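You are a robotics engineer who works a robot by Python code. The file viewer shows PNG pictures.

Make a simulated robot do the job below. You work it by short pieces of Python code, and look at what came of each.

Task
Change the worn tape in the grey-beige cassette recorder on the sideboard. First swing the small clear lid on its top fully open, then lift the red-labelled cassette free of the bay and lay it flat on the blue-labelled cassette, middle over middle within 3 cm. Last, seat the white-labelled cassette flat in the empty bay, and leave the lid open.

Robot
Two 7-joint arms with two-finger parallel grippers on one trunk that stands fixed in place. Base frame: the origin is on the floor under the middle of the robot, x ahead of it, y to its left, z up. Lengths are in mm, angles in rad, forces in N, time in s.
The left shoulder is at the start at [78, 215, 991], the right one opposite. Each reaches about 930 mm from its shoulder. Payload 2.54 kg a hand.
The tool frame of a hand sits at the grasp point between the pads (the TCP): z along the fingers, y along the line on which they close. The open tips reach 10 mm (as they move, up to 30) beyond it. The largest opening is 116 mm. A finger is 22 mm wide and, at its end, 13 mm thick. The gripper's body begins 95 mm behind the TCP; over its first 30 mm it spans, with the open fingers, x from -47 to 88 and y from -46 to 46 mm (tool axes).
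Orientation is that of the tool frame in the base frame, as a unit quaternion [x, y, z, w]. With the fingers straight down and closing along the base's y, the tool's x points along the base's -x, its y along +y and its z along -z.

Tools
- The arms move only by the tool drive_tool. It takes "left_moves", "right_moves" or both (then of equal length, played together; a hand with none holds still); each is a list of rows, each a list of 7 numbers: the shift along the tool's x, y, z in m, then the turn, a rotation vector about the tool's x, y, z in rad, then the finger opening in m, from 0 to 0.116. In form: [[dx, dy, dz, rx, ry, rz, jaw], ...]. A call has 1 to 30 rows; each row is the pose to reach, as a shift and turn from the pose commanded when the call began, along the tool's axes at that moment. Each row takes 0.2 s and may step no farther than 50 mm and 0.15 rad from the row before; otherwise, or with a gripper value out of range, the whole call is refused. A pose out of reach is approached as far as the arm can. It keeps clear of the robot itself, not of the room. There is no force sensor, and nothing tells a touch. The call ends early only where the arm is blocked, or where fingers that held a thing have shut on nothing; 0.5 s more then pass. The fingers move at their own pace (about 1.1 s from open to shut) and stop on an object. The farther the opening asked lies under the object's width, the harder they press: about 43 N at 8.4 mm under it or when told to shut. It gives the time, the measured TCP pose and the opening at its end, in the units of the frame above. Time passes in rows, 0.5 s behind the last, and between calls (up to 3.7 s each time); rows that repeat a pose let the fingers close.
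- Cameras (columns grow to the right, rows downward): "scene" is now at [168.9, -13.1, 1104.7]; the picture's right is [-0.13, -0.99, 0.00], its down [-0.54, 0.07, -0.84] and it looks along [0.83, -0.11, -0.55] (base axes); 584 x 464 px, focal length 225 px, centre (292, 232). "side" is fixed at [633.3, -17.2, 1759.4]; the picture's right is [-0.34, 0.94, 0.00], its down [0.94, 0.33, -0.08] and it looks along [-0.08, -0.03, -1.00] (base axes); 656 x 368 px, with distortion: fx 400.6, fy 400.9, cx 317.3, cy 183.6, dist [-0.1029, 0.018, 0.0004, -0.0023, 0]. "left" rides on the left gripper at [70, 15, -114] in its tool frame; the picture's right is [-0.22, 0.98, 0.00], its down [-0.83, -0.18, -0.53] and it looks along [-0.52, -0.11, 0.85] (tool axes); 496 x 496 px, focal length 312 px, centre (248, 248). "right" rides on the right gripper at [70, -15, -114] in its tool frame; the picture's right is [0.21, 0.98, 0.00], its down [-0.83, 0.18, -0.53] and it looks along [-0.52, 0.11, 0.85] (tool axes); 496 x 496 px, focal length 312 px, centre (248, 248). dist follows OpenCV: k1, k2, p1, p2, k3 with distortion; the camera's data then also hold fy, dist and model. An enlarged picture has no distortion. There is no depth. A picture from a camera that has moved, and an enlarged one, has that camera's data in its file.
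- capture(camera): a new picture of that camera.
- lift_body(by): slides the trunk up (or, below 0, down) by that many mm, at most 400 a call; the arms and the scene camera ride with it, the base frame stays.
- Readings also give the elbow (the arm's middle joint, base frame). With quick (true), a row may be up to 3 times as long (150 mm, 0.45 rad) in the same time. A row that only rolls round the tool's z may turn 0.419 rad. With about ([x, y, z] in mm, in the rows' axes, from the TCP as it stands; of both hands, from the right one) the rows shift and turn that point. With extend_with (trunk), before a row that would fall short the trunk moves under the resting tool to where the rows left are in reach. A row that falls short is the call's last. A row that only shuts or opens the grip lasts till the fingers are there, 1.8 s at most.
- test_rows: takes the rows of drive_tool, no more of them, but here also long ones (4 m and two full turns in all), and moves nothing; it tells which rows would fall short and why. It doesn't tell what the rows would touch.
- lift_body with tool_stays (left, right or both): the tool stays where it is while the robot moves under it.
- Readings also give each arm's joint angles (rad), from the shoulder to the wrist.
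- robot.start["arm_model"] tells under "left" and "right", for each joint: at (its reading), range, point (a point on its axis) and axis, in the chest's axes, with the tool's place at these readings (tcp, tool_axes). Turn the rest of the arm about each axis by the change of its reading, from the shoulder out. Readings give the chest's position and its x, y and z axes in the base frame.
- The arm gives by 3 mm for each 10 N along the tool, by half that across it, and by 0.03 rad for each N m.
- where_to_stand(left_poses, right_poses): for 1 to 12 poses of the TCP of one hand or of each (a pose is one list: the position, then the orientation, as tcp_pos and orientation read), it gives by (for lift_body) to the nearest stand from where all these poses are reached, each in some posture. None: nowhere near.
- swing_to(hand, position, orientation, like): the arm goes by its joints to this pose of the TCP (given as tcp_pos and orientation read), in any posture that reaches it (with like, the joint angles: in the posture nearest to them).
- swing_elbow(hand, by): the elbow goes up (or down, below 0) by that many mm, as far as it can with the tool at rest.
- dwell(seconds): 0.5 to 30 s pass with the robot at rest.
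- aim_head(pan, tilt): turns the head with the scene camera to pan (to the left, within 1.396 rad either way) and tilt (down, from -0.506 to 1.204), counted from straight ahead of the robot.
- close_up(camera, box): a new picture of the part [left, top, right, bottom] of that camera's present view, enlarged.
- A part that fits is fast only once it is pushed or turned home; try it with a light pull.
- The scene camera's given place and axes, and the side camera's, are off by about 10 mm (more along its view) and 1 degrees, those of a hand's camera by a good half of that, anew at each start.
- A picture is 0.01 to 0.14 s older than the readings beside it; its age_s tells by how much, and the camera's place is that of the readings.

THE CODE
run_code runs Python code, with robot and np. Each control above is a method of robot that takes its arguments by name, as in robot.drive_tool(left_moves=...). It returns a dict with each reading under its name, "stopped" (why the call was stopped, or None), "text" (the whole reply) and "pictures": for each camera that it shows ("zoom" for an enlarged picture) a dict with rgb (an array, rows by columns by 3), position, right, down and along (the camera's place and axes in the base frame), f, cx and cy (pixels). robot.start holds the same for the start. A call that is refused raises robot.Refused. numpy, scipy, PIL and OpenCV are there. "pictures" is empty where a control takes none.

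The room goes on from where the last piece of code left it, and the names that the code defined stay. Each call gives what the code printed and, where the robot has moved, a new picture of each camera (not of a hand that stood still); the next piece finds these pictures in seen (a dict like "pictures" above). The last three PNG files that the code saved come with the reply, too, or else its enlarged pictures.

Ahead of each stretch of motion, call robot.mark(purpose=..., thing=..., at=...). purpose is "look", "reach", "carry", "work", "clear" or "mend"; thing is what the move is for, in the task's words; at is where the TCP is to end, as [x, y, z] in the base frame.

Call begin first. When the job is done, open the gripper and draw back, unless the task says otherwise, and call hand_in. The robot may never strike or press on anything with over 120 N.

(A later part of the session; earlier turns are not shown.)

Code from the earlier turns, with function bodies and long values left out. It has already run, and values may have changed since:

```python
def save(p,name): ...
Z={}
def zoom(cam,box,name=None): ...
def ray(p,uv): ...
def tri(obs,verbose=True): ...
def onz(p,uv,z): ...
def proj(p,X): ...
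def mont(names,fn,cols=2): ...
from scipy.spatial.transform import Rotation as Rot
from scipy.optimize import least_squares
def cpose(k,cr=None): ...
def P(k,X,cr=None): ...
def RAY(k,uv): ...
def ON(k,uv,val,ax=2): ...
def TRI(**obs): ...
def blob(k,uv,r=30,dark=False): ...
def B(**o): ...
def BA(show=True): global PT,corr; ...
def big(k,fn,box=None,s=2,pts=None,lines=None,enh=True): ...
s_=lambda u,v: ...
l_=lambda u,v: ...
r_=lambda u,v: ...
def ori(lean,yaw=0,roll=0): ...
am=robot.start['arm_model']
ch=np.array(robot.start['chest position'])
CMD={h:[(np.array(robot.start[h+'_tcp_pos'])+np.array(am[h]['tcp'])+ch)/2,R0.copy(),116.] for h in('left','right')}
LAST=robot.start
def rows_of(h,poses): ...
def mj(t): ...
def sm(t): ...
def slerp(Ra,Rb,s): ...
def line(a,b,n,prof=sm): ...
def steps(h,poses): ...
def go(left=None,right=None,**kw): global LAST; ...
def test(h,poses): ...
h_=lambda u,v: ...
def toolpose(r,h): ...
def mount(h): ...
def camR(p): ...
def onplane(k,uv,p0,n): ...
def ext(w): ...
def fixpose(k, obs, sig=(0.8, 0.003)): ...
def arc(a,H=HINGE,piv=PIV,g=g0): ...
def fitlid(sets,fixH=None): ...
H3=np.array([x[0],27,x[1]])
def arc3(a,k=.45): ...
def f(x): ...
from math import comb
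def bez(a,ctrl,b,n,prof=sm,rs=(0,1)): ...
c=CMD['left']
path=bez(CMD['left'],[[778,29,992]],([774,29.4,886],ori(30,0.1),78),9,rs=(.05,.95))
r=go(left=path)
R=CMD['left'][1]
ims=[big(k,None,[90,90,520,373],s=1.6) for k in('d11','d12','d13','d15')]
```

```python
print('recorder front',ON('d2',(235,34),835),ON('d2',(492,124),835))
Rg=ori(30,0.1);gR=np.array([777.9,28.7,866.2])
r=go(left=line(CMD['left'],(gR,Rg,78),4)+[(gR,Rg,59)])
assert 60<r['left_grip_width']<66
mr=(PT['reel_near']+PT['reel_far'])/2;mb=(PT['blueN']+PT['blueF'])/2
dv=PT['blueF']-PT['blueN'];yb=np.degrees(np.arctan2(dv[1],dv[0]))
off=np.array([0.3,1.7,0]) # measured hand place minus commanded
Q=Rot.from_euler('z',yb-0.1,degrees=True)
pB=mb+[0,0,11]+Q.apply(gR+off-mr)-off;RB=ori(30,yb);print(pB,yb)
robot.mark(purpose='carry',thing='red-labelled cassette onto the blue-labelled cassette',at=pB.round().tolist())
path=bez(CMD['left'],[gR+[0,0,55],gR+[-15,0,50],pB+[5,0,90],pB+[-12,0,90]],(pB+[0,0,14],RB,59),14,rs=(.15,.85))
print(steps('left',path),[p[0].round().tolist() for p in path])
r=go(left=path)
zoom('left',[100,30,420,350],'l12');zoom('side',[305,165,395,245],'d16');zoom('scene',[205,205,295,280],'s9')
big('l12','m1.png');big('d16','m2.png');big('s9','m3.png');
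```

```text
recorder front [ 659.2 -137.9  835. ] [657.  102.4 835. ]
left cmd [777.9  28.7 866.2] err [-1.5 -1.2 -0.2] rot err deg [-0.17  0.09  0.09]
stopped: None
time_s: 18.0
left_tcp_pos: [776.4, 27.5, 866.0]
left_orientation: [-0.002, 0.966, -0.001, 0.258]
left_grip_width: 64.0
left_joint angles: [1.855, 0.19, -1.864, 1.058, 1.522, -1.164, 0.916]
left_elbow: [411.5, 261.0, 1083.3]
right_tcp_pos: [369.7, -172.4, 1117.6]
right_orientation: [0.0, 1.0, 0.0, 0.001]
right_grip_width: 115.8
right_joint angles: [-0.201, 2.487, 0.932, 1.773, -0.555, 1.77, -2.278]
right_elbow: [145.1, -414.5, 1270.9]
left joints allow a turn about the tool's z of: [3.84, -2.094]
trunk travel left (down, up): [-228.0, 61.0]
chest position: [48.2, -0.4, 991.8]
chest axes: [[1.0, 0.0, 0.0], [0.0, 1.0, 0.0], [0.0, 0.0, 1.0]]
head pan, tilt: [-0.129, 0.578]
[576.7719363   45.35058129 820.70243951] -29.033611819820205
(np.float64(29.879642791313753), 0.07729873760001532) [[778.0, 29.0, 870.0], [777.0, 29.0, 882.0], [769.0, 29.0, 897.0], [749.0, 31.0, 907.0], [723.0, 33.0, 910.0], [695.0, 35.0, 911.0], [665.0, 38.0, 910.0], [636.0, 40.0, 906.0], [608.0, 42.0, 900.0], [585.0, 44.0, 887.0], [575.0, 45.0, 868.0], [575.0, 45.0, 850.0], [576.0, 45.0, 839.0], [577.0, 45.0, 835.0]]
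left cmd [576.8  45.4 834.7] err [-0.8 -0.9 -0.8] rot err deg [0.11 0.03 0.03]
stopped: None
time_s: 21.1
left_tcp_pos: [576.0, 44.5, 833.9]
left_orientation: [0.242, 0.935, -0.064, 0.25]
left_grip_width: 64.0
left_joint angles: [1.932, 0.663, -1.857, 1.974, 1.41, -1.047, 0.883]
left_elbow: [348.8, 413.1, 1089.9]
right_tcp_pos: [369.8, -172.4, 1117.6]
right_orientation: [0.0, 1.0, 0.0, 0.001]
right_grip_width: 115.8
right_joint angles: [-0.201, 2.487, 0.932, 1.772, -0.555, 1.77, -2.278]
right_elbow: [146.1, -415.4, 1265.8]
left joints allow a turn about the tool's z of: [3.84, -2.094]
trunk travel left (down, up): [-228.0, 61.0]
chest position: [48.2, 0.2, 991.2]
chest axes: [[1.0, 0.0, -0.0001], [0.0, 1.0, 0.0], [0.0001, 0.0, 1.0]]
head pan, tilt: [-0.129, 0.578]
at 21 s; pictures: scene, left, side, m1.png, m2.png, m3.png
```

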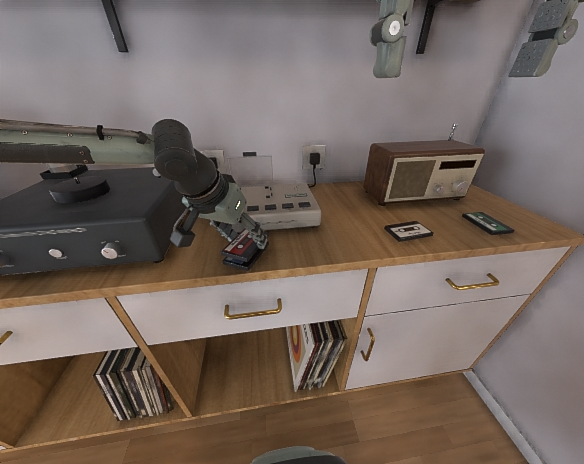

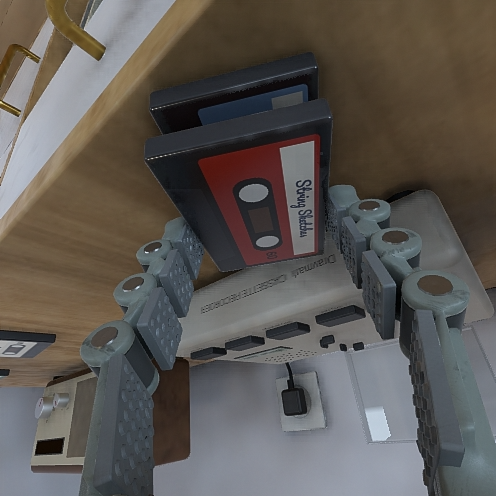

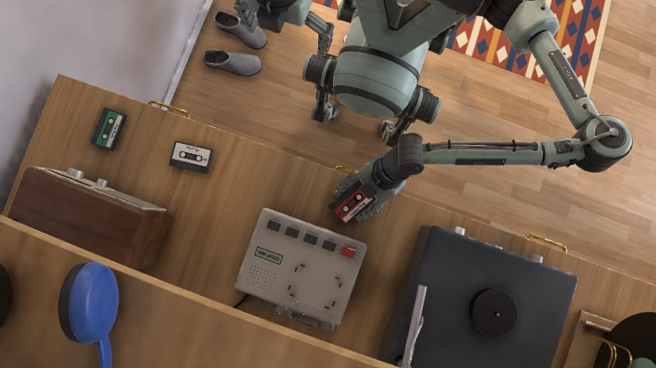

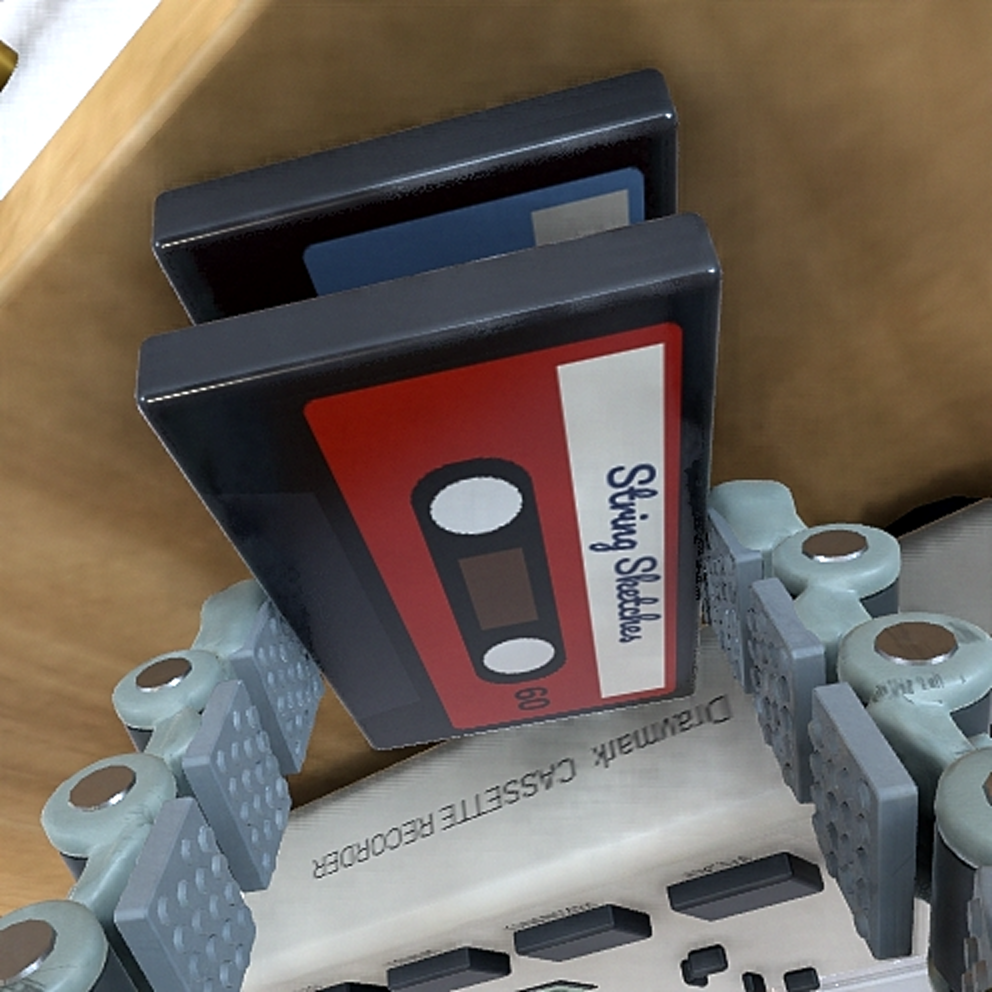

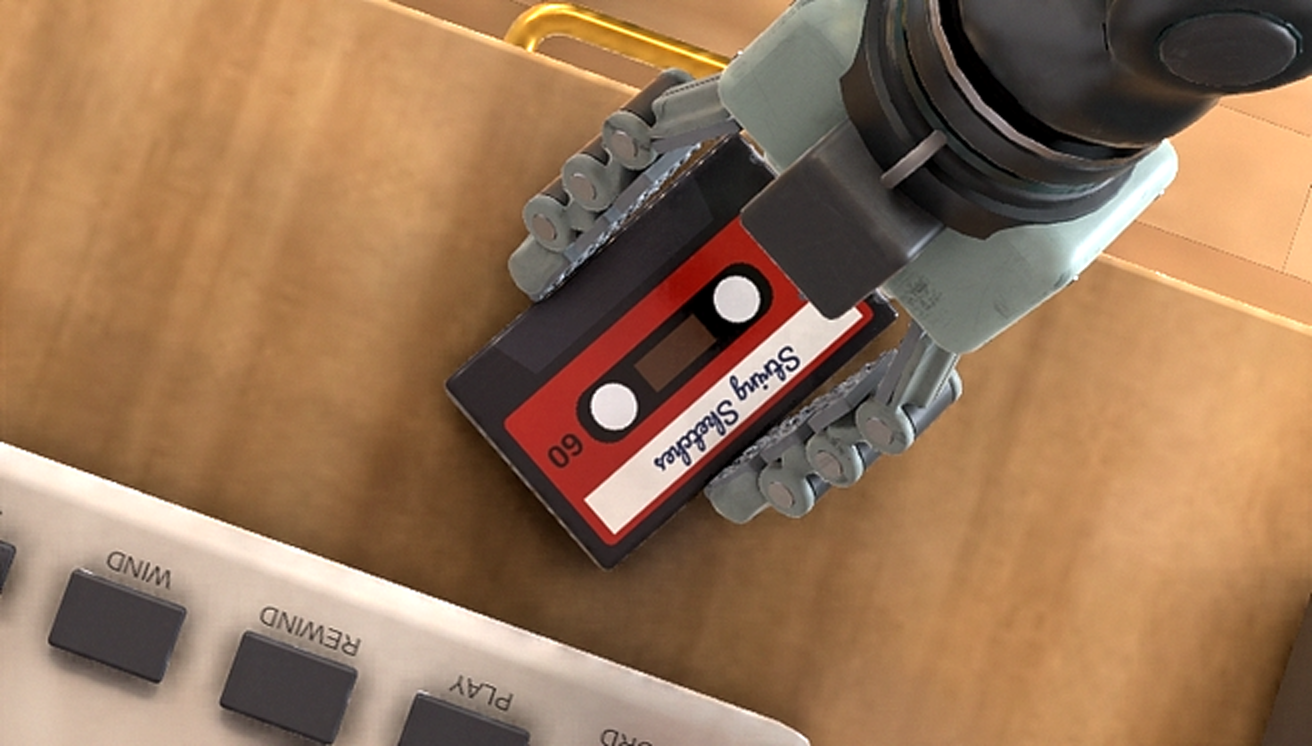

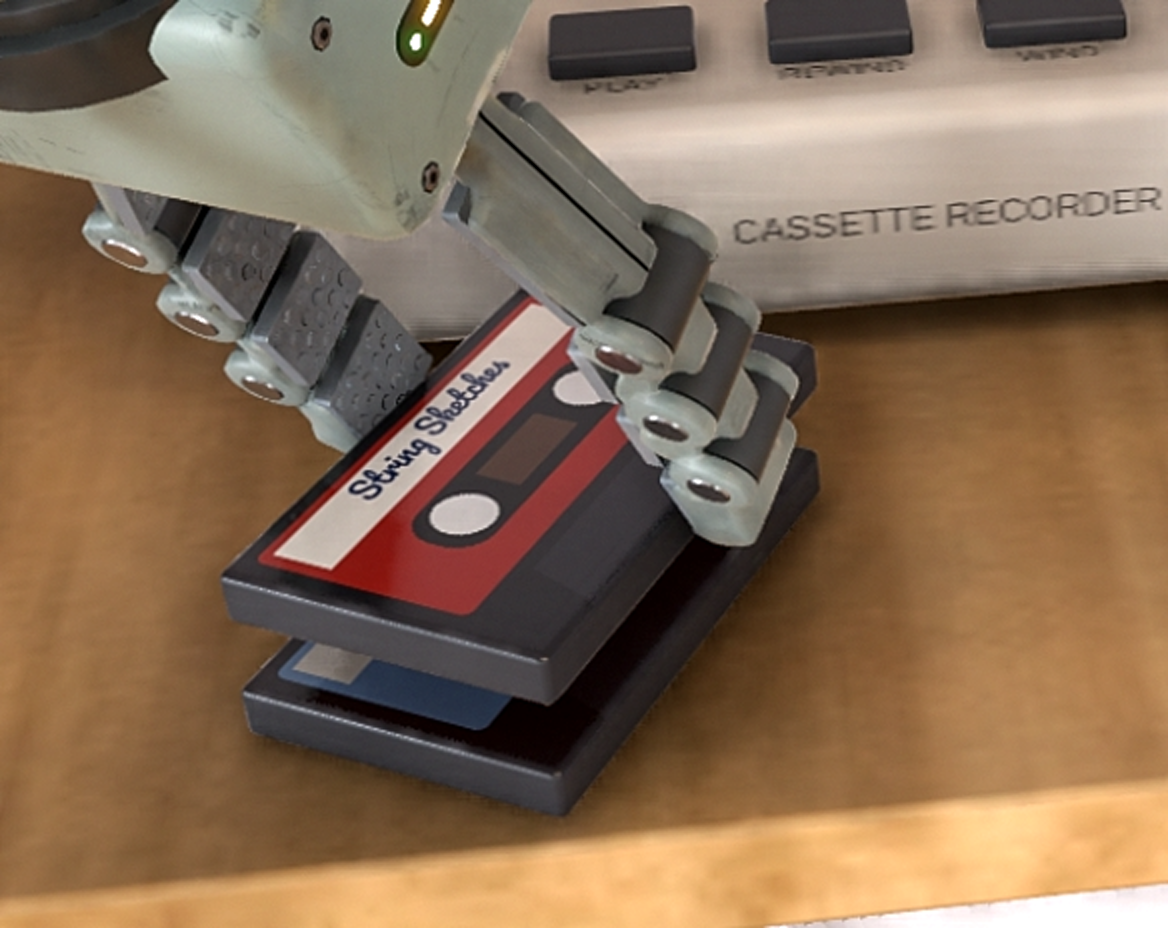

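```python
a,e=TRI(l12=h_(476,505),d16=h_(737,299),s9=h_(464,514));print(a-PT['blueN'],e)
a,e=TRI(l12=h_(518,655),d16=h_(614,407));print(a-PT['blueF'],e)
def fk(h,q):
    m=am[h];Rr=np.eye(3);t=np.zeros(3);pts=[]
    for i in range(7):
        pnt=np.array(m['point'][i]);pts.append(Rr@pnt+t+ch)
        Ri=Rot.from_rotvec(np.array(m['axis'][i])*(q[i]-m['at'][i])).as_matrix()
        t=Rr@(pnt-Ri@pnt)+t;Rr=Rr@Ri
    return Rr@np.array(m['tcp'])+t+ch,Rr@np.array(m['tool_axes']).T,np.array(pts)
def ik(h,p,R,q0,w=.02):
    lo,hi=np.array(am[h]['range']).T
    def f(q):
        a,b,_=fk(h,q);return np.r_[(a-p)/10,Rot.from_matrix(b@R.T).as_rotvec()*30,(q-q0)*w*10]
    s=least_squares(f,np.clip(q0,lo+1e-3,hi-1e-3),bounds=(lo,hi));return s.x,np.linalg.norm(s.fun[:6])*10
print(fk('left',LAST['left_joint angles'])[0])
mw=(PT['whiteL']+PT['whiteR'])/2;dw=PT['whiteL']-PT['whiteR'];yw=np.degrees(np.arctan2(dw[1],dw[0]))-90;print(mw,yw)
q=np.array(LAST['right_joint angles'])
way=line(CMD['right'],([590,-368,850],ori(30,7),116),8)+line(([605,-367,802],ori(30,7),116),([605,-340,900],ori(30,7),116),2)+line(([605,-340,900],ori(30,7),116),([785,27,890],ori(30,0),116),10,lambda t:t)
for p,R,_ in way:
    q,e=ik('right',p,R,q);print(p.round(),q.round(2),round(e,1),fk('right',q)[2][3].round())
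test('right',way)
```

```text
[ 0.31780585 -0.5454493  25.44375841] {'l12': 1.3, 'd16': 0.8, 's9': 0.7}
[ 0.25774893 -0.50733992 26.02593693] {'l12': 0.8, 'd16': 0.8}
[575.228625    45.3935814  833.97758741]
[ 605.05723422 -366.36827521  791.51525043] 6.625601798533964
[ 378. -180. 1107.] [-0.21  2.46  0.92  1.8  -0.6   1.74 -2.29] 0.0 [ 148. -423. 1264.]
[ 404. -202. 1077.] [-0.23  2.39  0.88  1.87 -0.71  1.65 -2.33] 0.0 [ 151. -443. 1247.]
[ 439. -233. 1034.] [-0.27  2.29  0.81  1.94 -0.88  1.54 -2.38] 0.0 [ 155. -469. 1220.]
[ 480. -270.  984.] [-0.33  2.18  0.73  1.99 -1.08  1.4  -2.44] 0.0 [ 159. -494. 1187.]
[ 520. -306.  935.] [-0.4   2.08  0.65  1.99 -1.27  1.25 -2.51] 0.0 [ 163. -514. 1153.]
[ 555. -337.  892.] [-0.48  2.01  0.59  1.96 -1.41  1.1  -2.57] 0.0 [ 166. -526. 1126.]
[ 581. -360.  862.] [-0.55  1.98  0.56  1.92 -1.49  0.98 -2.62] 0.0 [ 170. -532. 1109.]
[ 590. -368.  850.] [-0.58  1.97  0.55  1.9  -1.52  0.93 -2.64] 0.0 [ 172. -533. 1104.]
[ 605. -354.  851.] [-0.63  2.04  0.58  1.87 -1.5   0.9  -2.62] 0.0 [ 191. -522. 1117.]
[ 605. -340.  900.] [-0.57  2.08  0.63  1.85 -1.41  0.98 -2.63] 0.0 [ 189. -514. 1135.]
[ 623. -303.  899.] [-0.64  2.2   0.67  1.82 -1.4   0.94 -2.53] 0.0 [ 219. -491. 1155.]
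[ 641. -267.  898.] [-0.7   2.31  0.7   1.79 -1.39  0.91 -2.45] 0.0 [ 247. -464. 1171.]
[ 659. -230.  897.] [-0.75  2.43  0.74  1.73 -1.37  0.89 -2.37] 0.0 [ 274. -435. 1181.]
[ 677. -193.  896.] [-0.8   2.53  0.77  1.66 -1.35  0.88 -2.32] 0.0 [ 299. -403. 1187.]
[ 695. -156.  895.] [-0.96  2.57  0.98  1.58 -1.47  1.01 -2.25] 0.0 [ 331. -392. 1156.]
[ 713. -120.  894.] [-1.15  2.57  1.26  1.53 -1.64  1.15 -2.2 ] 12.2 [ 358. -390. 1109.]
[731. -83. 893.] [-1.15  2.57  1.25  1.56 -1.66  1.09 -2.16] 45.3 [ 358. -390. 1109.]
[749. -46. 892.] [-1.15  2.57  1.25  1.58 -1.67  1.04 -2.12] 78.8 [ 358. -390. 1109.]
[767. -10. 891.] [-1.15  2.57  1.24  1.6  -1.69  0.98 -2.09] 112.9 [ 358. -390. 1109.]
[785.  27. 890.] [-1.15  2.57  1.24  1.61 -1.7   0.93 -2.06] 147.3 [ 358. -390. 1109.]
right hand would fall short: row 16, 17, 18, 19, 20 (row 16: joint 1, 2 at its end (1 is at the shoulder); short by 15.0 mm and 0.0 rad; another posture of the arm reaches the last pose; with extend_with the robot looks for a place from which the rows are in reach)
at 21 s; pictures: scene, side
```

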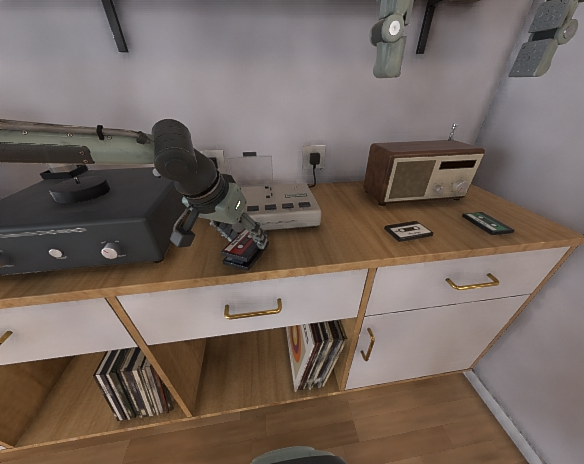

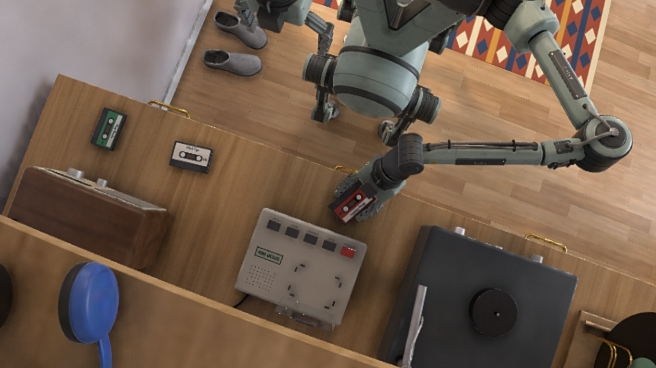

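```python
pS=CMD['left'][0]+[-.3,.5,-14.5]
r=go(left=line(CMD['left'],(pS,RB,59),4))
park=np.array([470,215,1010.])
robot.mark(purpose='clear',thing='red-labelled cassette',at=park.tolist())
path=[(pS,RB,82)]+bez((pS,RB,82),[pS+[-15,8,110]],(park,ori(30,-10),82),10,rs=(.25,1));print(steps('left',path))
r=go(left=path)
zoom('side',[305,165,395,245],'d17');zoom('scene',[205,145,325,280],'s10');zoom('side',[278,255,352,315],'d18')
big('d17','m1.png',s=1.5,pts=[PT['blueN']+[0,0,11],PT['blueF']+[0,0,11]]);big('s10','m2.png');big('d18','m3.png');
Z['d0']=robot.start['pictures']['side'];Z['s0']=robot.start['pictures']['scene'];Z['r0']=robot.start['pictures']['right']
print('wall',ON('s0',(466,377),0),ON('s0',(535,463),0),ON('r0',(52,80),0),'radio',ON('s0',(383,205),781),ON('s0',(462,199),781))
```

```text
left cmd [576.5  45.9 820.2] err [ 0.9 -1.3  0.4] rot err deg [ 0.03  0.05 -0.1 ]
stopped: None
time_s: 22.1
left_tcp_pos: [577.4, 44.6, 820.6]
left_orientation: [0.243, 0.935, -0.065, 0.25]
left_grip_width: 64.0
left_joint angles: [1.92, 0.658, -1.885, 1.976, 1.381, -1.018, 0.899]
left_elbow: [351.2, 414.2, 1083.3]
right_tcp_pos: [369.7, -172.4, 1117.7]
right_orientation: [0.0, 1.0, 0.0, 0.001]
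right_grip_width: 115.8
right_joint angles: [-0.201, 2.487, 0.932, 1.772, -0.555, 1.77, -2.278]
right_elbow: [145.8, -416.3, 1271.9]
left joints allow a turn about the tool's z of: [3.84, -2.094]
trunk travel left (down, up): [-228.0, 61.0]
chest position: [48.1, 0.2, 991.4]
chest axes: [[1.0, 0.0, 0.0001], [0.0, 1.0, 0.0001], [-0.0001, -0.0001, 1.0]]
head pan, tilt: [-0.129, 0.578]
(np.float64(42.590174423108955), 0.06555397444100157)
left cmd [ 470.  215. 1010.] err [-0.6 -1.7 -0.4] rot err deg [-0.13  0.1  -0.14]
stopped: None
time_s: 25.2
left_tcp_pos: [469.4, 213.3, 1009.6]
left_orientation: [0.085, 0.962, -0.024, 0.257]
left_grip_width: 82.0
left_joint angles: [2.361, 1.119, -1.703, 2.182, 1.778, -1.517, 0.904]
left_elbow: [199.0, 519.7, 1113.7]
right_tcp_pos: [369.8, -172.3, 1117.6]
right_orientation: [0.0, 1.0, 0.0, 0.001]
right_grip_width: 115.8
right_joint angles: [-0.201, 2.485, 0.93, 1.773, -0.555, 1.768, -2.278]
right_elbow: [146.5, -416.9, 1269.3]
left joints allow a turn about the tool's z of: [3.84, -2.094]
trunk travel left (down, up): [-228.0, 61.0]
chest position: [48.2, 1.1, 992.0]
chest axes: [[1.0, 0.0, -0.0001], [0.0, 1.0, 0.0], [0.0001, 0.0, 1.0]]
head pan, tilt: [-0.129, 0.578]
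wall [ 538.3 -834.5    0. ] [ 257.6 -856.3    0. ] [ 518.1 -837.7    0. ] radio [ 766.1 -378.8  781. ] [ 766.1 -658.6  781. ]
at 25 s; pictures: scene, left, side, m1.png, m2.png, m3.png
```

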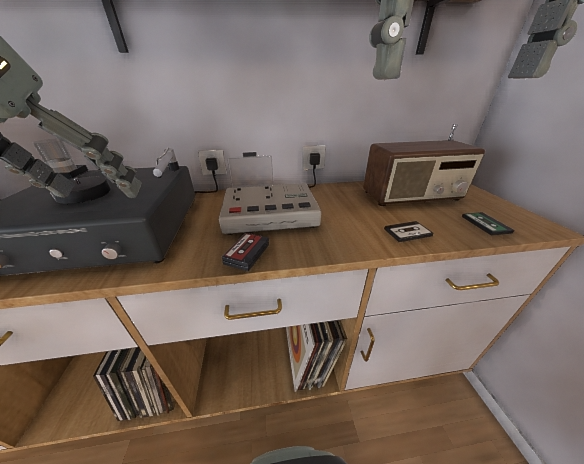

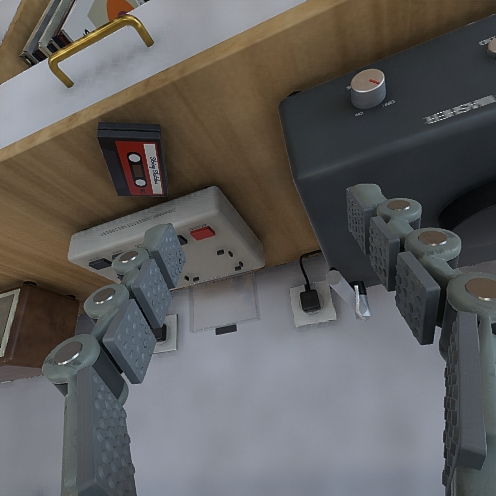

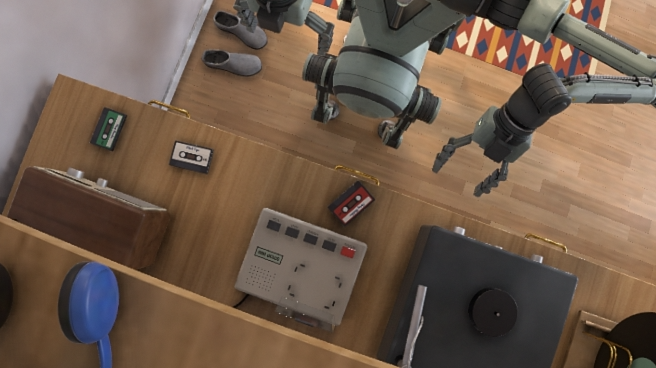

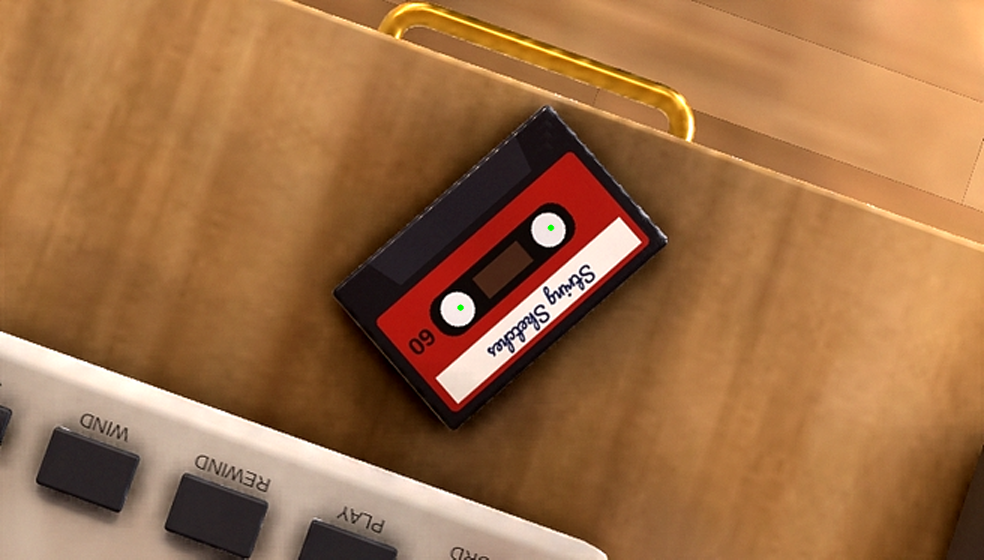

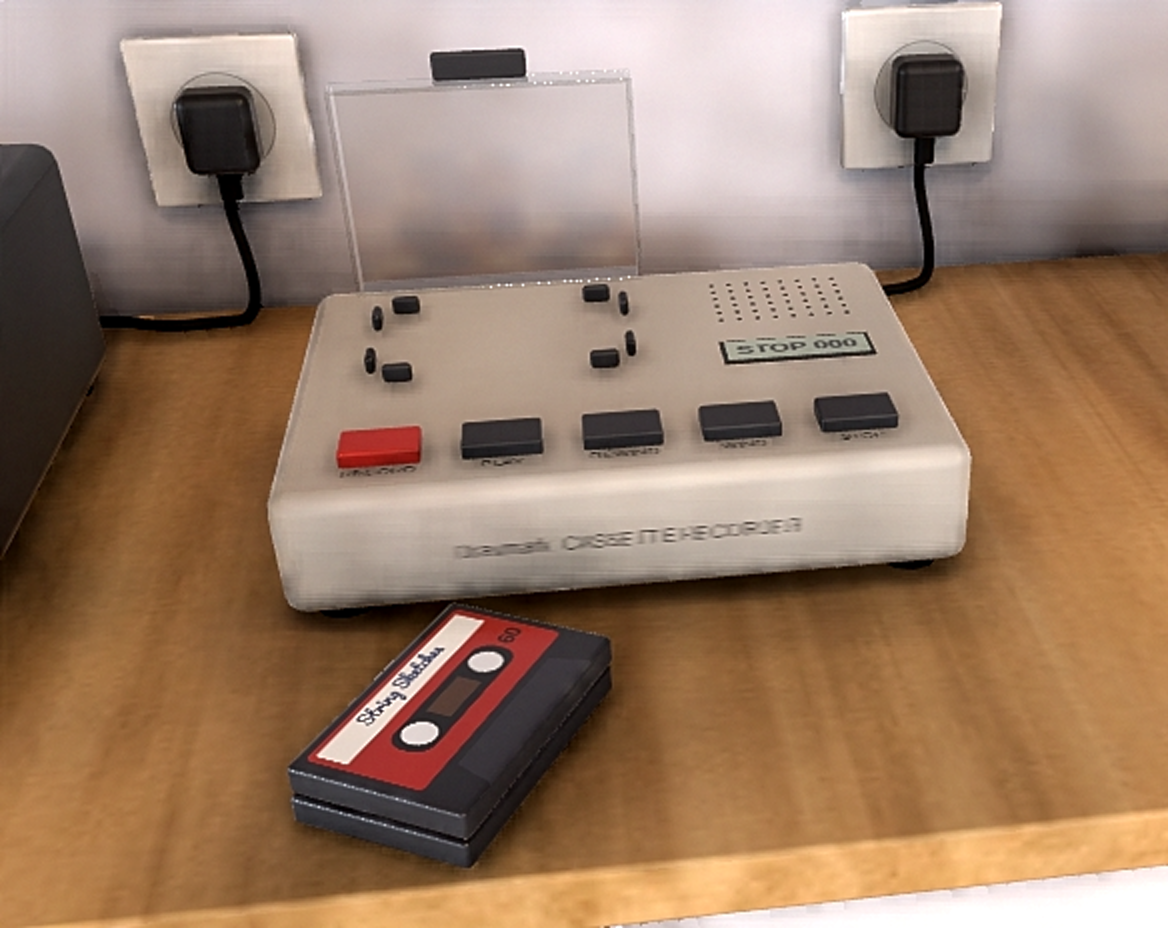

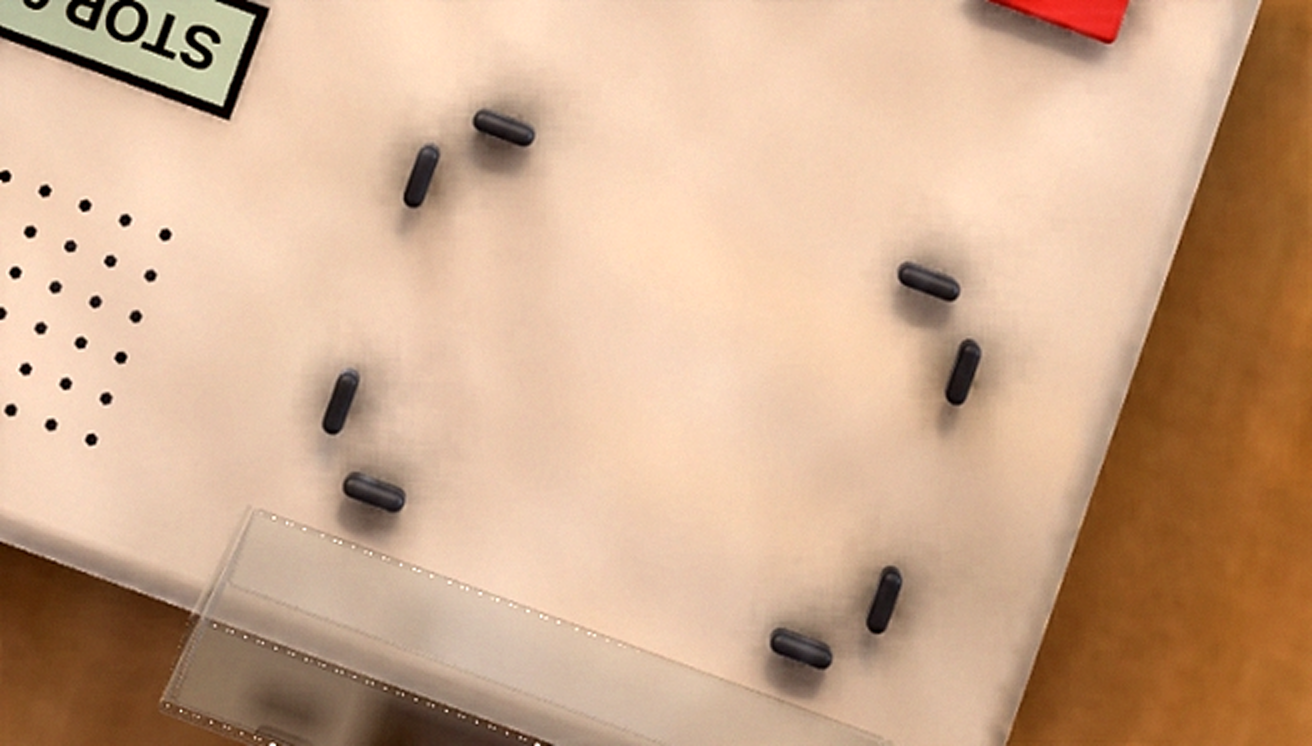

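```python
G={n:ON('d18',h_(*uv),841.05) for n,uv in dict(gFR=(504,128),gRF=(422,176),gRB=(341,402),gBR=(374,492),gFL=(929,282),gLF=(963,372),gLB=(884,600),gBL=(801,649)).items()}
BAY=np.mean(list(G.values()),0);print(G,BAY)
Rw=ori(30,yw);cw=mw+Rot.from_euler('z',yw,degrees=True).apply([1.35,0,0]);print('white centre',cw)
preW=cw+[-12,-1,70]
q0=np.array(LAST['right_joint angles']);lo,hi=np.array(am['right']['range']).T
rng=np.random.default_rng(0);sols=[]
for i in range(250):
    q,e=ik('right',preW,Rw,rng.uniform(lo,hi),w=.001)
    if e<.3 and q[1]<1.6: sols.append(q)
sols.sort(key=lambda q:np.linalg.norm(q-q0))
way=line((cw+[-7,0,10],Rw,116),(cw+[-7,20,110],Rw,116),3,lambda t:t)+line((cw+[-7,20,110],Rw,116),([785,27,885],ori(30,0),116),12,lambda t:t)+[(np.array([786,27,857.]),ori(30,0),116)]
for q in sols[:16]:
    tr=[fk('right',q0+(q-q0)*t) for t in np.linspace(0,1,21)];T=np.array([t[0] for t in tr])
    u=(T[-1]-T[0])/np.linalg.norm(T[-1]-T[0]);dev=np.linalg.norm(np.cross(T-T[0],u),axis=1).max();ln=np.linalg.norm(np.diff(T,axis=0),axis=1).sum()
    qq=q;em=0
    for p,R,_ in way: qq,e=ik('right',p,R,qq);em=max(em,e)
    print(q.round(2),'elb',fk('right',q)[2][3].round(),'dev',dev.round(),'len',ln.round(),'minz',T[:,2].min().round(),'| bay',qq.round(2),round(em,1),fk('right',qq)[2][3].round())
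```

```text
{'gFR': array([754.4, -15. , 841. ]), 'gRF': array([767.9, -26.4, 841. ]), 'gRB': array([812. , -26.4, 841. ]), 'gBR': array([825.4, -15. , 841. ]), 'gFL': array([754.3,  69.2, 841. ]), 'gLF': array([767.7,  80.7, 841. ]), 'gLB': array([811.8,  80.7, 841. ]), 'gBL': array([825.4,  69.2, 841. ])} [789.8625  27.125  841.    ]
white centre [ 606.39821799 -366.21251084  791.51525043]
[ 0.81  1.03 -0.35  1.88 -2.02  1.69 -2.79] elb [ 226. -511.  877.] dev 194.0 len 612.0 minz 862.0 | bay [ 1.4  -0.06 -0.9   0.87 -2.53  1.55 -2.46] 0.0 [ 423. -179.  945.]
[ 0.8   1.02 -0.33  1.88 -2.03  1.7  -2.79] elb [ 227. -509.  873.] dev 194.0 len 613.0 minz 862.0 | bay [ 1.4  -0.06 -0.88  0.87 -2.54  1.56 -2.46] 0.0 [ 423. -178.  944.]
[ 0.79  1.   -0.31  1.88 -2.04  1.72 -2.8 ] elb [ 230. -506.  868.] dev 195.0 len 615.0 minz 862.0 | bay [ 1.39 -0.07 -0.87  0.87 -2.55  1.56 -2.47] 0.0 [ 423. -177.  942.]
[ 0.76  0.94 -0.24  1.88 -2.09  1.77 -2.83] elb [ 236. -496.  854.] dev 198.0 len 620.0 minz 862.0 | bay [ 1.38 -0.08 -0.83  0.87 -2.59  1.57 -2.48] 0.0 [ 422. -173.  938.]
[ 0.75  0.92 -0.21  1.88 -2.11  1.79 -2.84] elb [ 240. -490.  847.] dev 199.0 len 623.0 minz 862.0 | bay [ 1.37 -0.08 -0.81  0.87 -2.61  1.58 -2.49] 0.0 [ 421. -171.  936.]
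[ 0.74  0.87 -0.17  1.88 -2.15  1.83 -2.87] elb [ 246. -481.  836.] dev 202.0 len 629.0 minz 862.0 | bay [ 1.36 -0.1  -0.77  0.87 -2.65  1.58 -2.51] 0.0 [ 420. -167.  932.]
[ 0.72  0.77 -0.08  1.88 -2.24  1.91 -2.93] elb [ 259. -458.  816.] dev 209.0 len 644.0 minz 862.0 | bay [ 1.34 -0.12 -0.7   0.87 -2.73  1.6  -2.54] 0.0 [ 417. -159.  926.]
[ 1.13  1.23 -0.83  1.88 -1.84  1.45 -2.7 ] elb [ 200. -541.  948.] dev 198.0 len 614.0 minz 862.0 | bay [ 1.5   0.   -1.15  0.87 -2.28  1.47 -2.37] 0.0 [ 427. -198.  975.]
[ 1.18  1.25 -0.89  1.88 -1.83  1.43 -2.69] elb [ 198. -542.  955.] dev 199.0 len 617.0 minz 862.0 | bay [ 1.52  0.01 -1.18  0.87 -2.24  1.46 -2.36] 0.0 [ 428. -200.  980.]
[ 1.39  1.29 -1.14  1.88 -1.78  1.36 -2.68] elb [ 193. -546.  978.] dev 206.0 len 629.0 minz 862.0 | bay [ 1.58  0.03 -1.33  0.87 -2.1   1.4  -2.32] 0.0 [ 428. -206.  999.]
[ 1.43  1.29 -1.19  1.88 -1.77  1.35 -2.67] elb [ 192. -546.  982.] dev 208.0 len 631.0 minz 862.0 | bay [ 1.59  0.03 -1.36  0.87 -2.08  1.39 -2.31] 0.0 [ 428. -207. 1003.]
[ 1.45  1.29 -1.21  1.88 -1.76  1.34 -2.67] elb [ 191. -546.  984.] dev 208.0 len 632.0 minz 862.0 | bay [ 1.6   0.03 -1.38  0.87 -2.06  1.38 -2.31] 0.0 [ 428. -208. 1005.]
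[ 1.52  1.3  -1.3   1.88 -1.75  1.32 -2.67] elb [ 190. -547.  991.] dev 211.0 len 636.0 minz 862.0 | bay [ 1.63  0.04 -1.43  0.87 -2.01  1.36 -2.29] 0.0 [ 427. -209. 1013.]
[ 1.59  1.3  -1.38  1.88 -1.74  1.3  -2.67] elb [ 188. -547.  997.] dev 213.0 len 640.0 minz 862.0 | bay [ 1.65  0.04 -1.48  0.87 -1.96  1.34 -2.28] 0.0 [ 427. -210. 1020.]
[ 1.79  1.31 -1.61  1.88 -1.7   1.25 -2.66] elb [ 185. -548. 1014.] dev 219.0 len 649.0 minz 862.0 | bay [ 1.72  0.04 -1.64  0.87 -1.82  1.27 -2.26] 0.0 [ 425. -210. 1041.]
[ 1.85  1.31 -1.68  1.88 -1.69  1.23 -2.65] elb [ 184. -548. 1019.] dev 220.0 len 651.0 minz 862.0 | bay [ 1.74  0.04 -1.68  0.87 -1.77  1.25 -2.26] 0.0 [ 424. -209. 1047.]
at 25 s; pictures: none, as the robot has not moved
```

```python
preW=cw+[-20,-2,85]
for like in ([.8,1.03,-.35,1.88,-2.02,1.69,-2.79],[1.0,1.2,-.7,1.88,-1.9,1.5,-2.7]):
    q,e=ik('right',preW,Rw,np.array(like),w=.002)
    tr=[fk('right',q0+(q-q0)*t) for t in np.linspace(0,1,11)];T=np.array([t[0] for t in tr])
    u=(T[-1]-T[0])/np.linalg.norm(T[-1]-T[0]);print(q.round(2),np.linalg.norm(np.cross(T-T[0],u),axis=1).max())
    for t in tr: print(t[0].round(),t[1][:,2].round(2),t[2][3].round())
```

```text
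[ 0.83  1.04 -0.33  1.9  -1.99  1.72 -2.78] 189.27989587064204
[ 369. -172. 1119.] [-0.  0. -1.] [ 147. -416. 1270.]
[ 390. -245. 1123.] [ 0.12  0.02 -0.99] [ 116. -456. 1242.]
[ 402. -316. 1115.] [ 0.21  0.03 -0.98] [  92. -491. 1206.]
[ 411. -378. 1095.] [ 0.28  0.03 -0.96] [  76. -521. 1163.]
[ 420. -427. 1064.] [ 0.32  0.04 -0.95] [  69. -543. 1115.]
[ 434. -461. 1024.] [ 0.35  0.04 -0.93] [  73. -557. 1066.]
[ 454. -476.  982.] [ 0.38  0.05 -0.93] [  88. -564. 1017.]
[ 480. -474.  942.] [ 0.4   0.06 -0.92] [ 112. -563.  972.]
[ 513. -454.  909.] [ 0.42  0.06 -0.91] [ 144. -554.  933.]
[ 550. -418.  886.] [ 0.45  0.06 -0.89] [ 183. -537.  903.]
[ 586. -368.  877.] [ 0.5   0.06 -0.87] [ 226. -513.  882.]
[ 1.04  1.21 -0.67  1.9  -1.85  1.54 -2.71] 189.3998401077705
[ 369. -172. 1119.] [-0.  0. -1.] [ 147. -416. 1270.]
[ 390. -244. 1123.] [ 0.12  0.02 -0.99] [ 112. -452. 1247.]
[ 403. -315. 1116.] [ 0.21  0.03 -0.98] [  83. -485. 1215.]
[ 411. -377. 1096.] [ 0.28  0.04 -0.96] [  64. -512. 1176.]
[ 420. -427. 1065.] [ 0.33  0.04 -0.94] [  54. -535. 1133.]
[ 433. -460. 1026.] [ 0.36  0.05 -0.93] [  56. -551. 1088.]
[ 454. -475.  984.] [ 0.39  0.06 -0.92] [  68. -561. 1045.]
[ 481. -472.  944.] [ 0.41  0.07 -0.91] [  91. -565. 1006.]
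[ 514. -451.  911.] [ 0.43  0.08 -0.9 ] [ 122. -562.  974.]
[ 550. -416.  888.] [ 0.45  0.07 -0.89] [ 161. -553.  950.]
[ 586. -368.  877.] [ 0.5   0.06 -0.87] [ 203. -538.  937.]
at 25 s; pictures: none, as the robot has not moved
```

```python
robot.mark(purpose='reach',thing='white-labelled cassette',at=[605,-366,801])
try:
    r=robot.swing_to(hand='right',position=preW.round(1).tolist(),orientation=Rot.from_matrix(Rw).as_quat().tolist(),like=q.round(3).tolist());LAST=r
    CMD['right']=[preW.round(1),Rw,116.]
    print(r['stopped'],r['text'],preW)
    zoom('right',[100,0,400,300],'r12');zoom('side',[150,105,240,190],'d19');zoom('scene',[375,165,475,250],'s11')
    big('r12','m1.png');big('d19','m2.png');big('s11','m3.png');
except robot.Refused as ex: print('refused',ex)
```

```text
None time_s: 28.5
left_tcp_pos: [469.4, 213.3, 1009.9]
left_orientation: [0.085, 0.962, -0.023, 0.257]
left_grip_width: 82.0
left_joint angles: [2.361, 1.117, -1.703, 2.18, 1.778, -1.518, 0.904]
left_elbow: [199.0, 519.7, 1113.7]
right_tcp_pos: [587.4, -367.8, 878.2]
right_orientation: [-0.057, 0.964, 0.016, 0.258]
right_grip_width: 115.8
right_joint angles: [1.037, 1.208, -0.66, 1.894, -1.85, 1.536, -2.717]
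right_elbow: [201.1, -539.9, 937.6]
trunk travel left (down, up): [-228.0, 61.0]
chest position: [48.1, 1.1, 991.6]
chest axes: [[1.0, 0.0001, 0.0001], [-0.0001, 1.0, 0.0], [-0.0001, 0.0, 1.0]]
head pan, tilt: [-0.129, 0.578] [ 586.39821799 -368.21251084  876.51525043]
at 28 s; pictures: scene, right, side, m1.png, m2.png, m3.png
```

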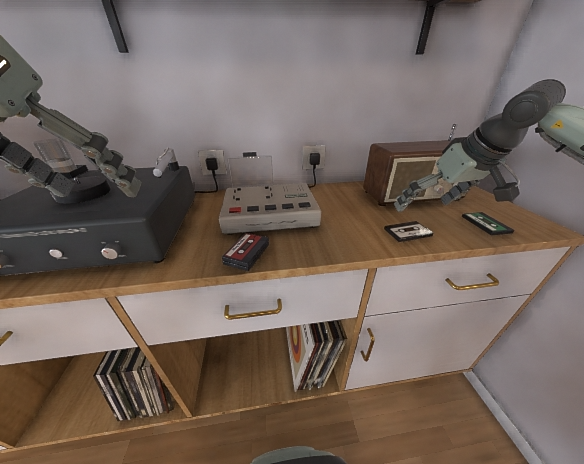

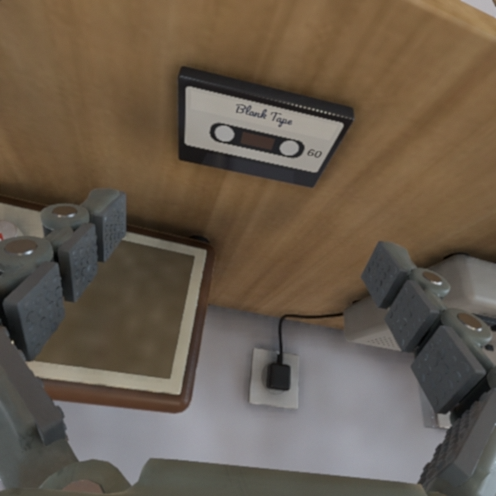

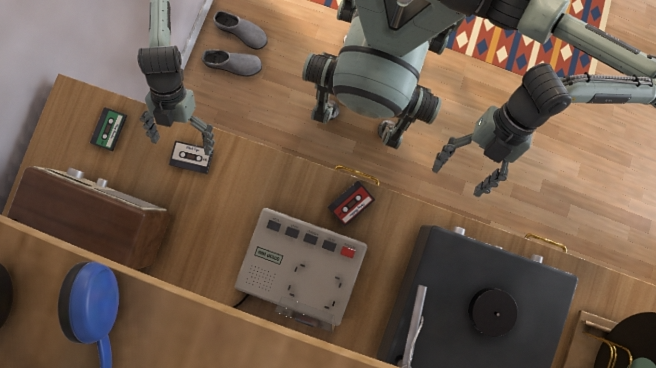

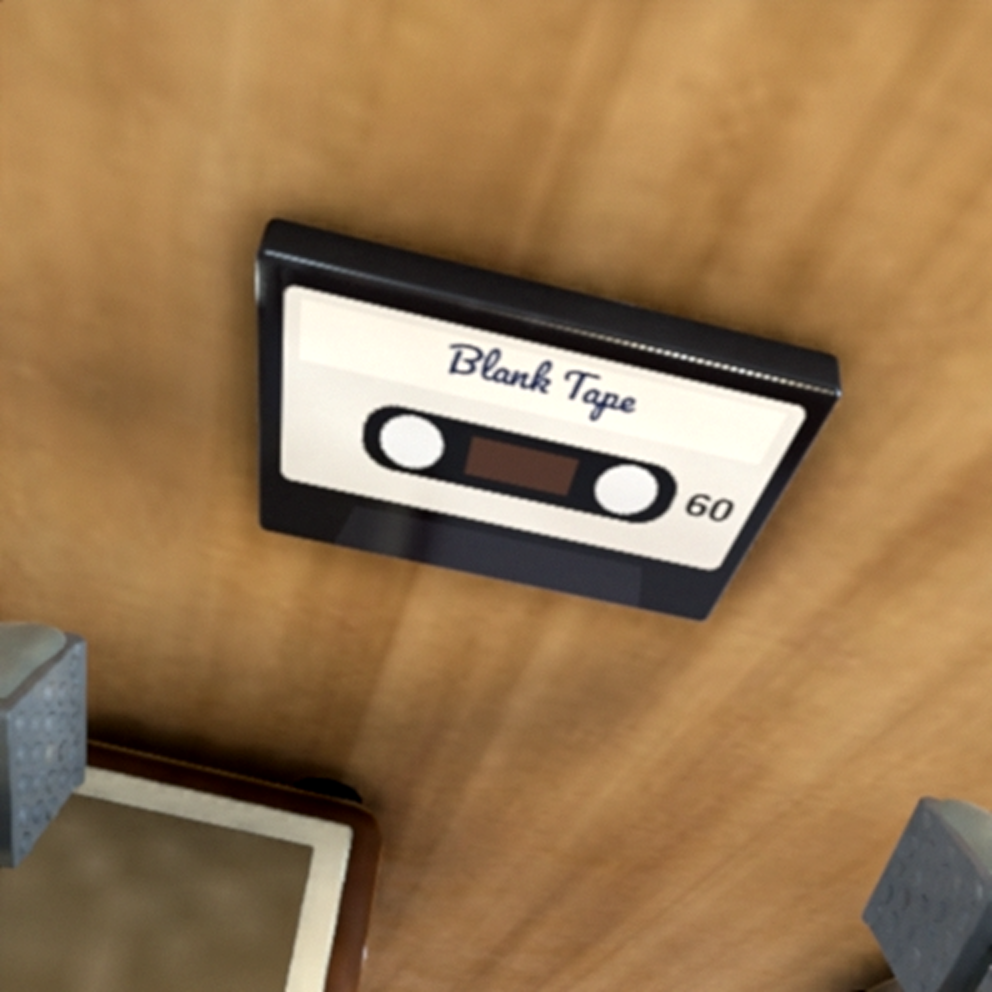

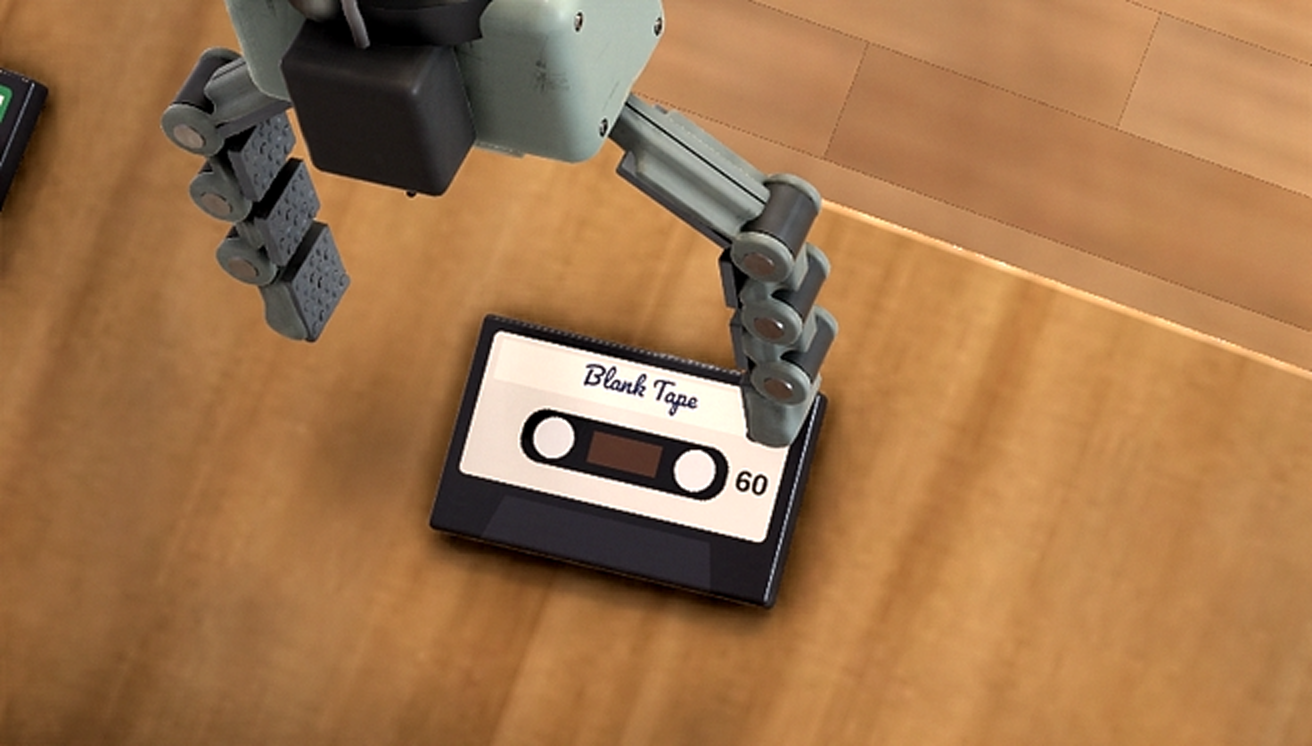

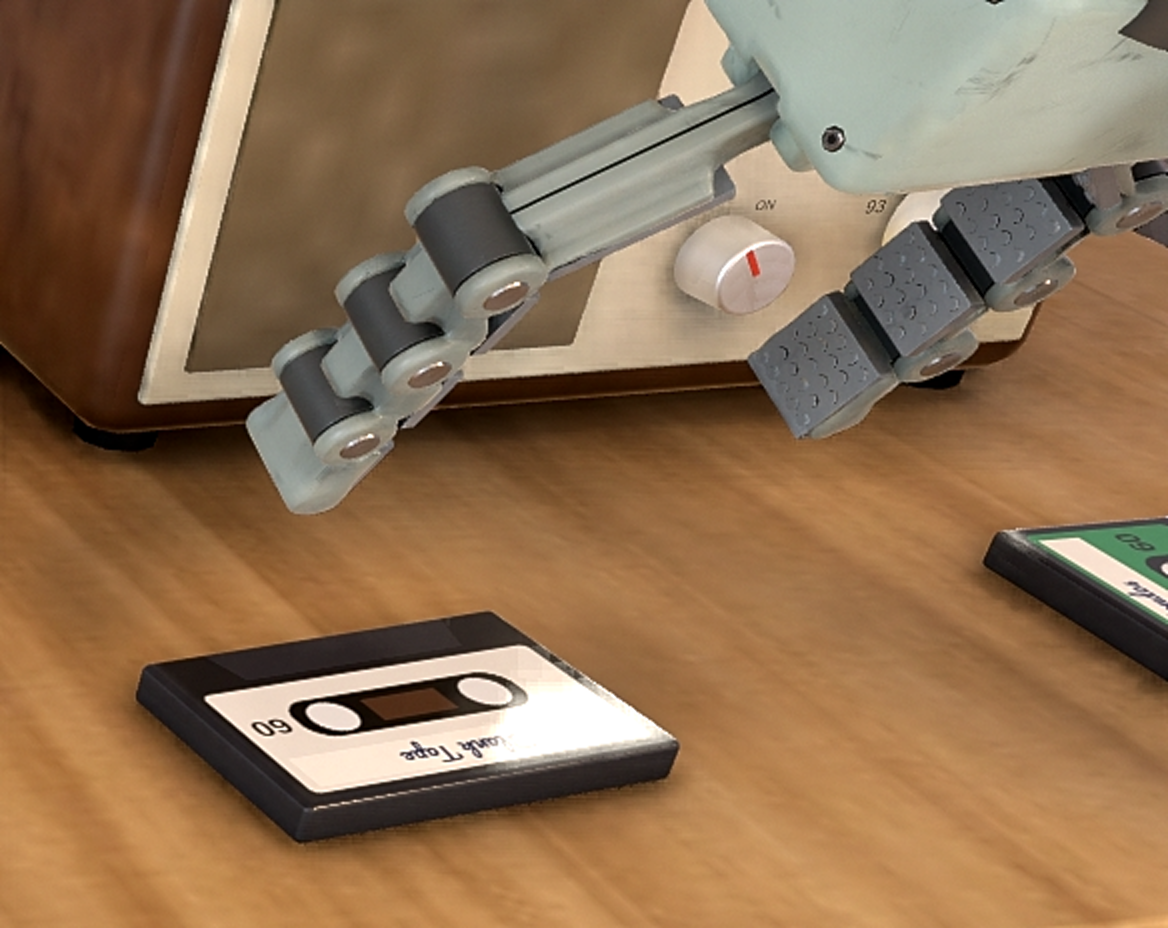

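```python
fixpose('s11',[('whiteL',h_(333,717)),('whiteR',h_(486,691)),('w60',h_(272,728))])
print(ON('d19',h_(694,470),791.5)-PT['whiteL'],ON('d19',h_(553,438),791.5)-PT['whiteR'])
p0,R,_=CMD['right']
U,e=TRI(d19=h_(317,341),s11=h_(747,359));print('U',U,e,(R.T@(U-p0)).round(1))
Lw,e=TRI(d19=h_(353,279),s11=h_(797,439));print('Lw',Lw,e,(R.T@(Lw-p0)).round(1))
print('raw right cam',ON('r12',h_(626,488),791.5),ON('r12',h_(411,441),791.5))
fixpose('r12',[('whiteL',h_(626,488)),('whiteR',h_(411,441)),('w60',h_(710,508)),(U,h_(86,782)),(Lw,h_(86,640))],sig=(4,.008))
UL,e=TRI(d19=h_(748,439),r12=h_(862,915));print('UL',UL,e,(R.T@(UL-p0)).round(1))
X=onplane('r12',h_(921,798),UL,R[:,2]);print('LwL',X.round(1),(R.T@(X-p0)).round(1))
test('right',[(cw+[-2,0,10],Rw,116)]+way)
```

```text
s11 fix [ 0. -0.  0.] [ 0.   -0.02  0.  ] res [ 0.4  0.1 -0.4  0.2  0.  -0.3]
[-0.15557821 -0.20770969  0.00144371] [ 0.04110977 -0.1557399  -0.03194456]
U [ 606.9 -422.7  875.1] {'d19': 0.1, 's11': 0.1} [-11.5 -56.5   8.2]
Lw [ 588.  -424.5  864.7] {'d19': 0.2, 's11': 0.2} [ 10.1 -56.1   7.8]
raw right cam [ 599.  -347.4  791.5] [ 603.9 -388.5  791.5]
r12 fix [3.  1.2 0. ] [ 0.1  -0.08 -0.06] res [ 0.4  0.3  0.   0.2 -0.3 -0.5 -0.8 -0.3  0.6  0.3]
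UL [ 593.2 -307.5  874.9] {'d19': 0.3, 'r12': 0.3} [-11.1  59.5   8.3]
LwL [ 575.1 -309.8  864.4] [10.  59.3  8.3]
every row is in reach
at 28 s; pictures: scene, side
```

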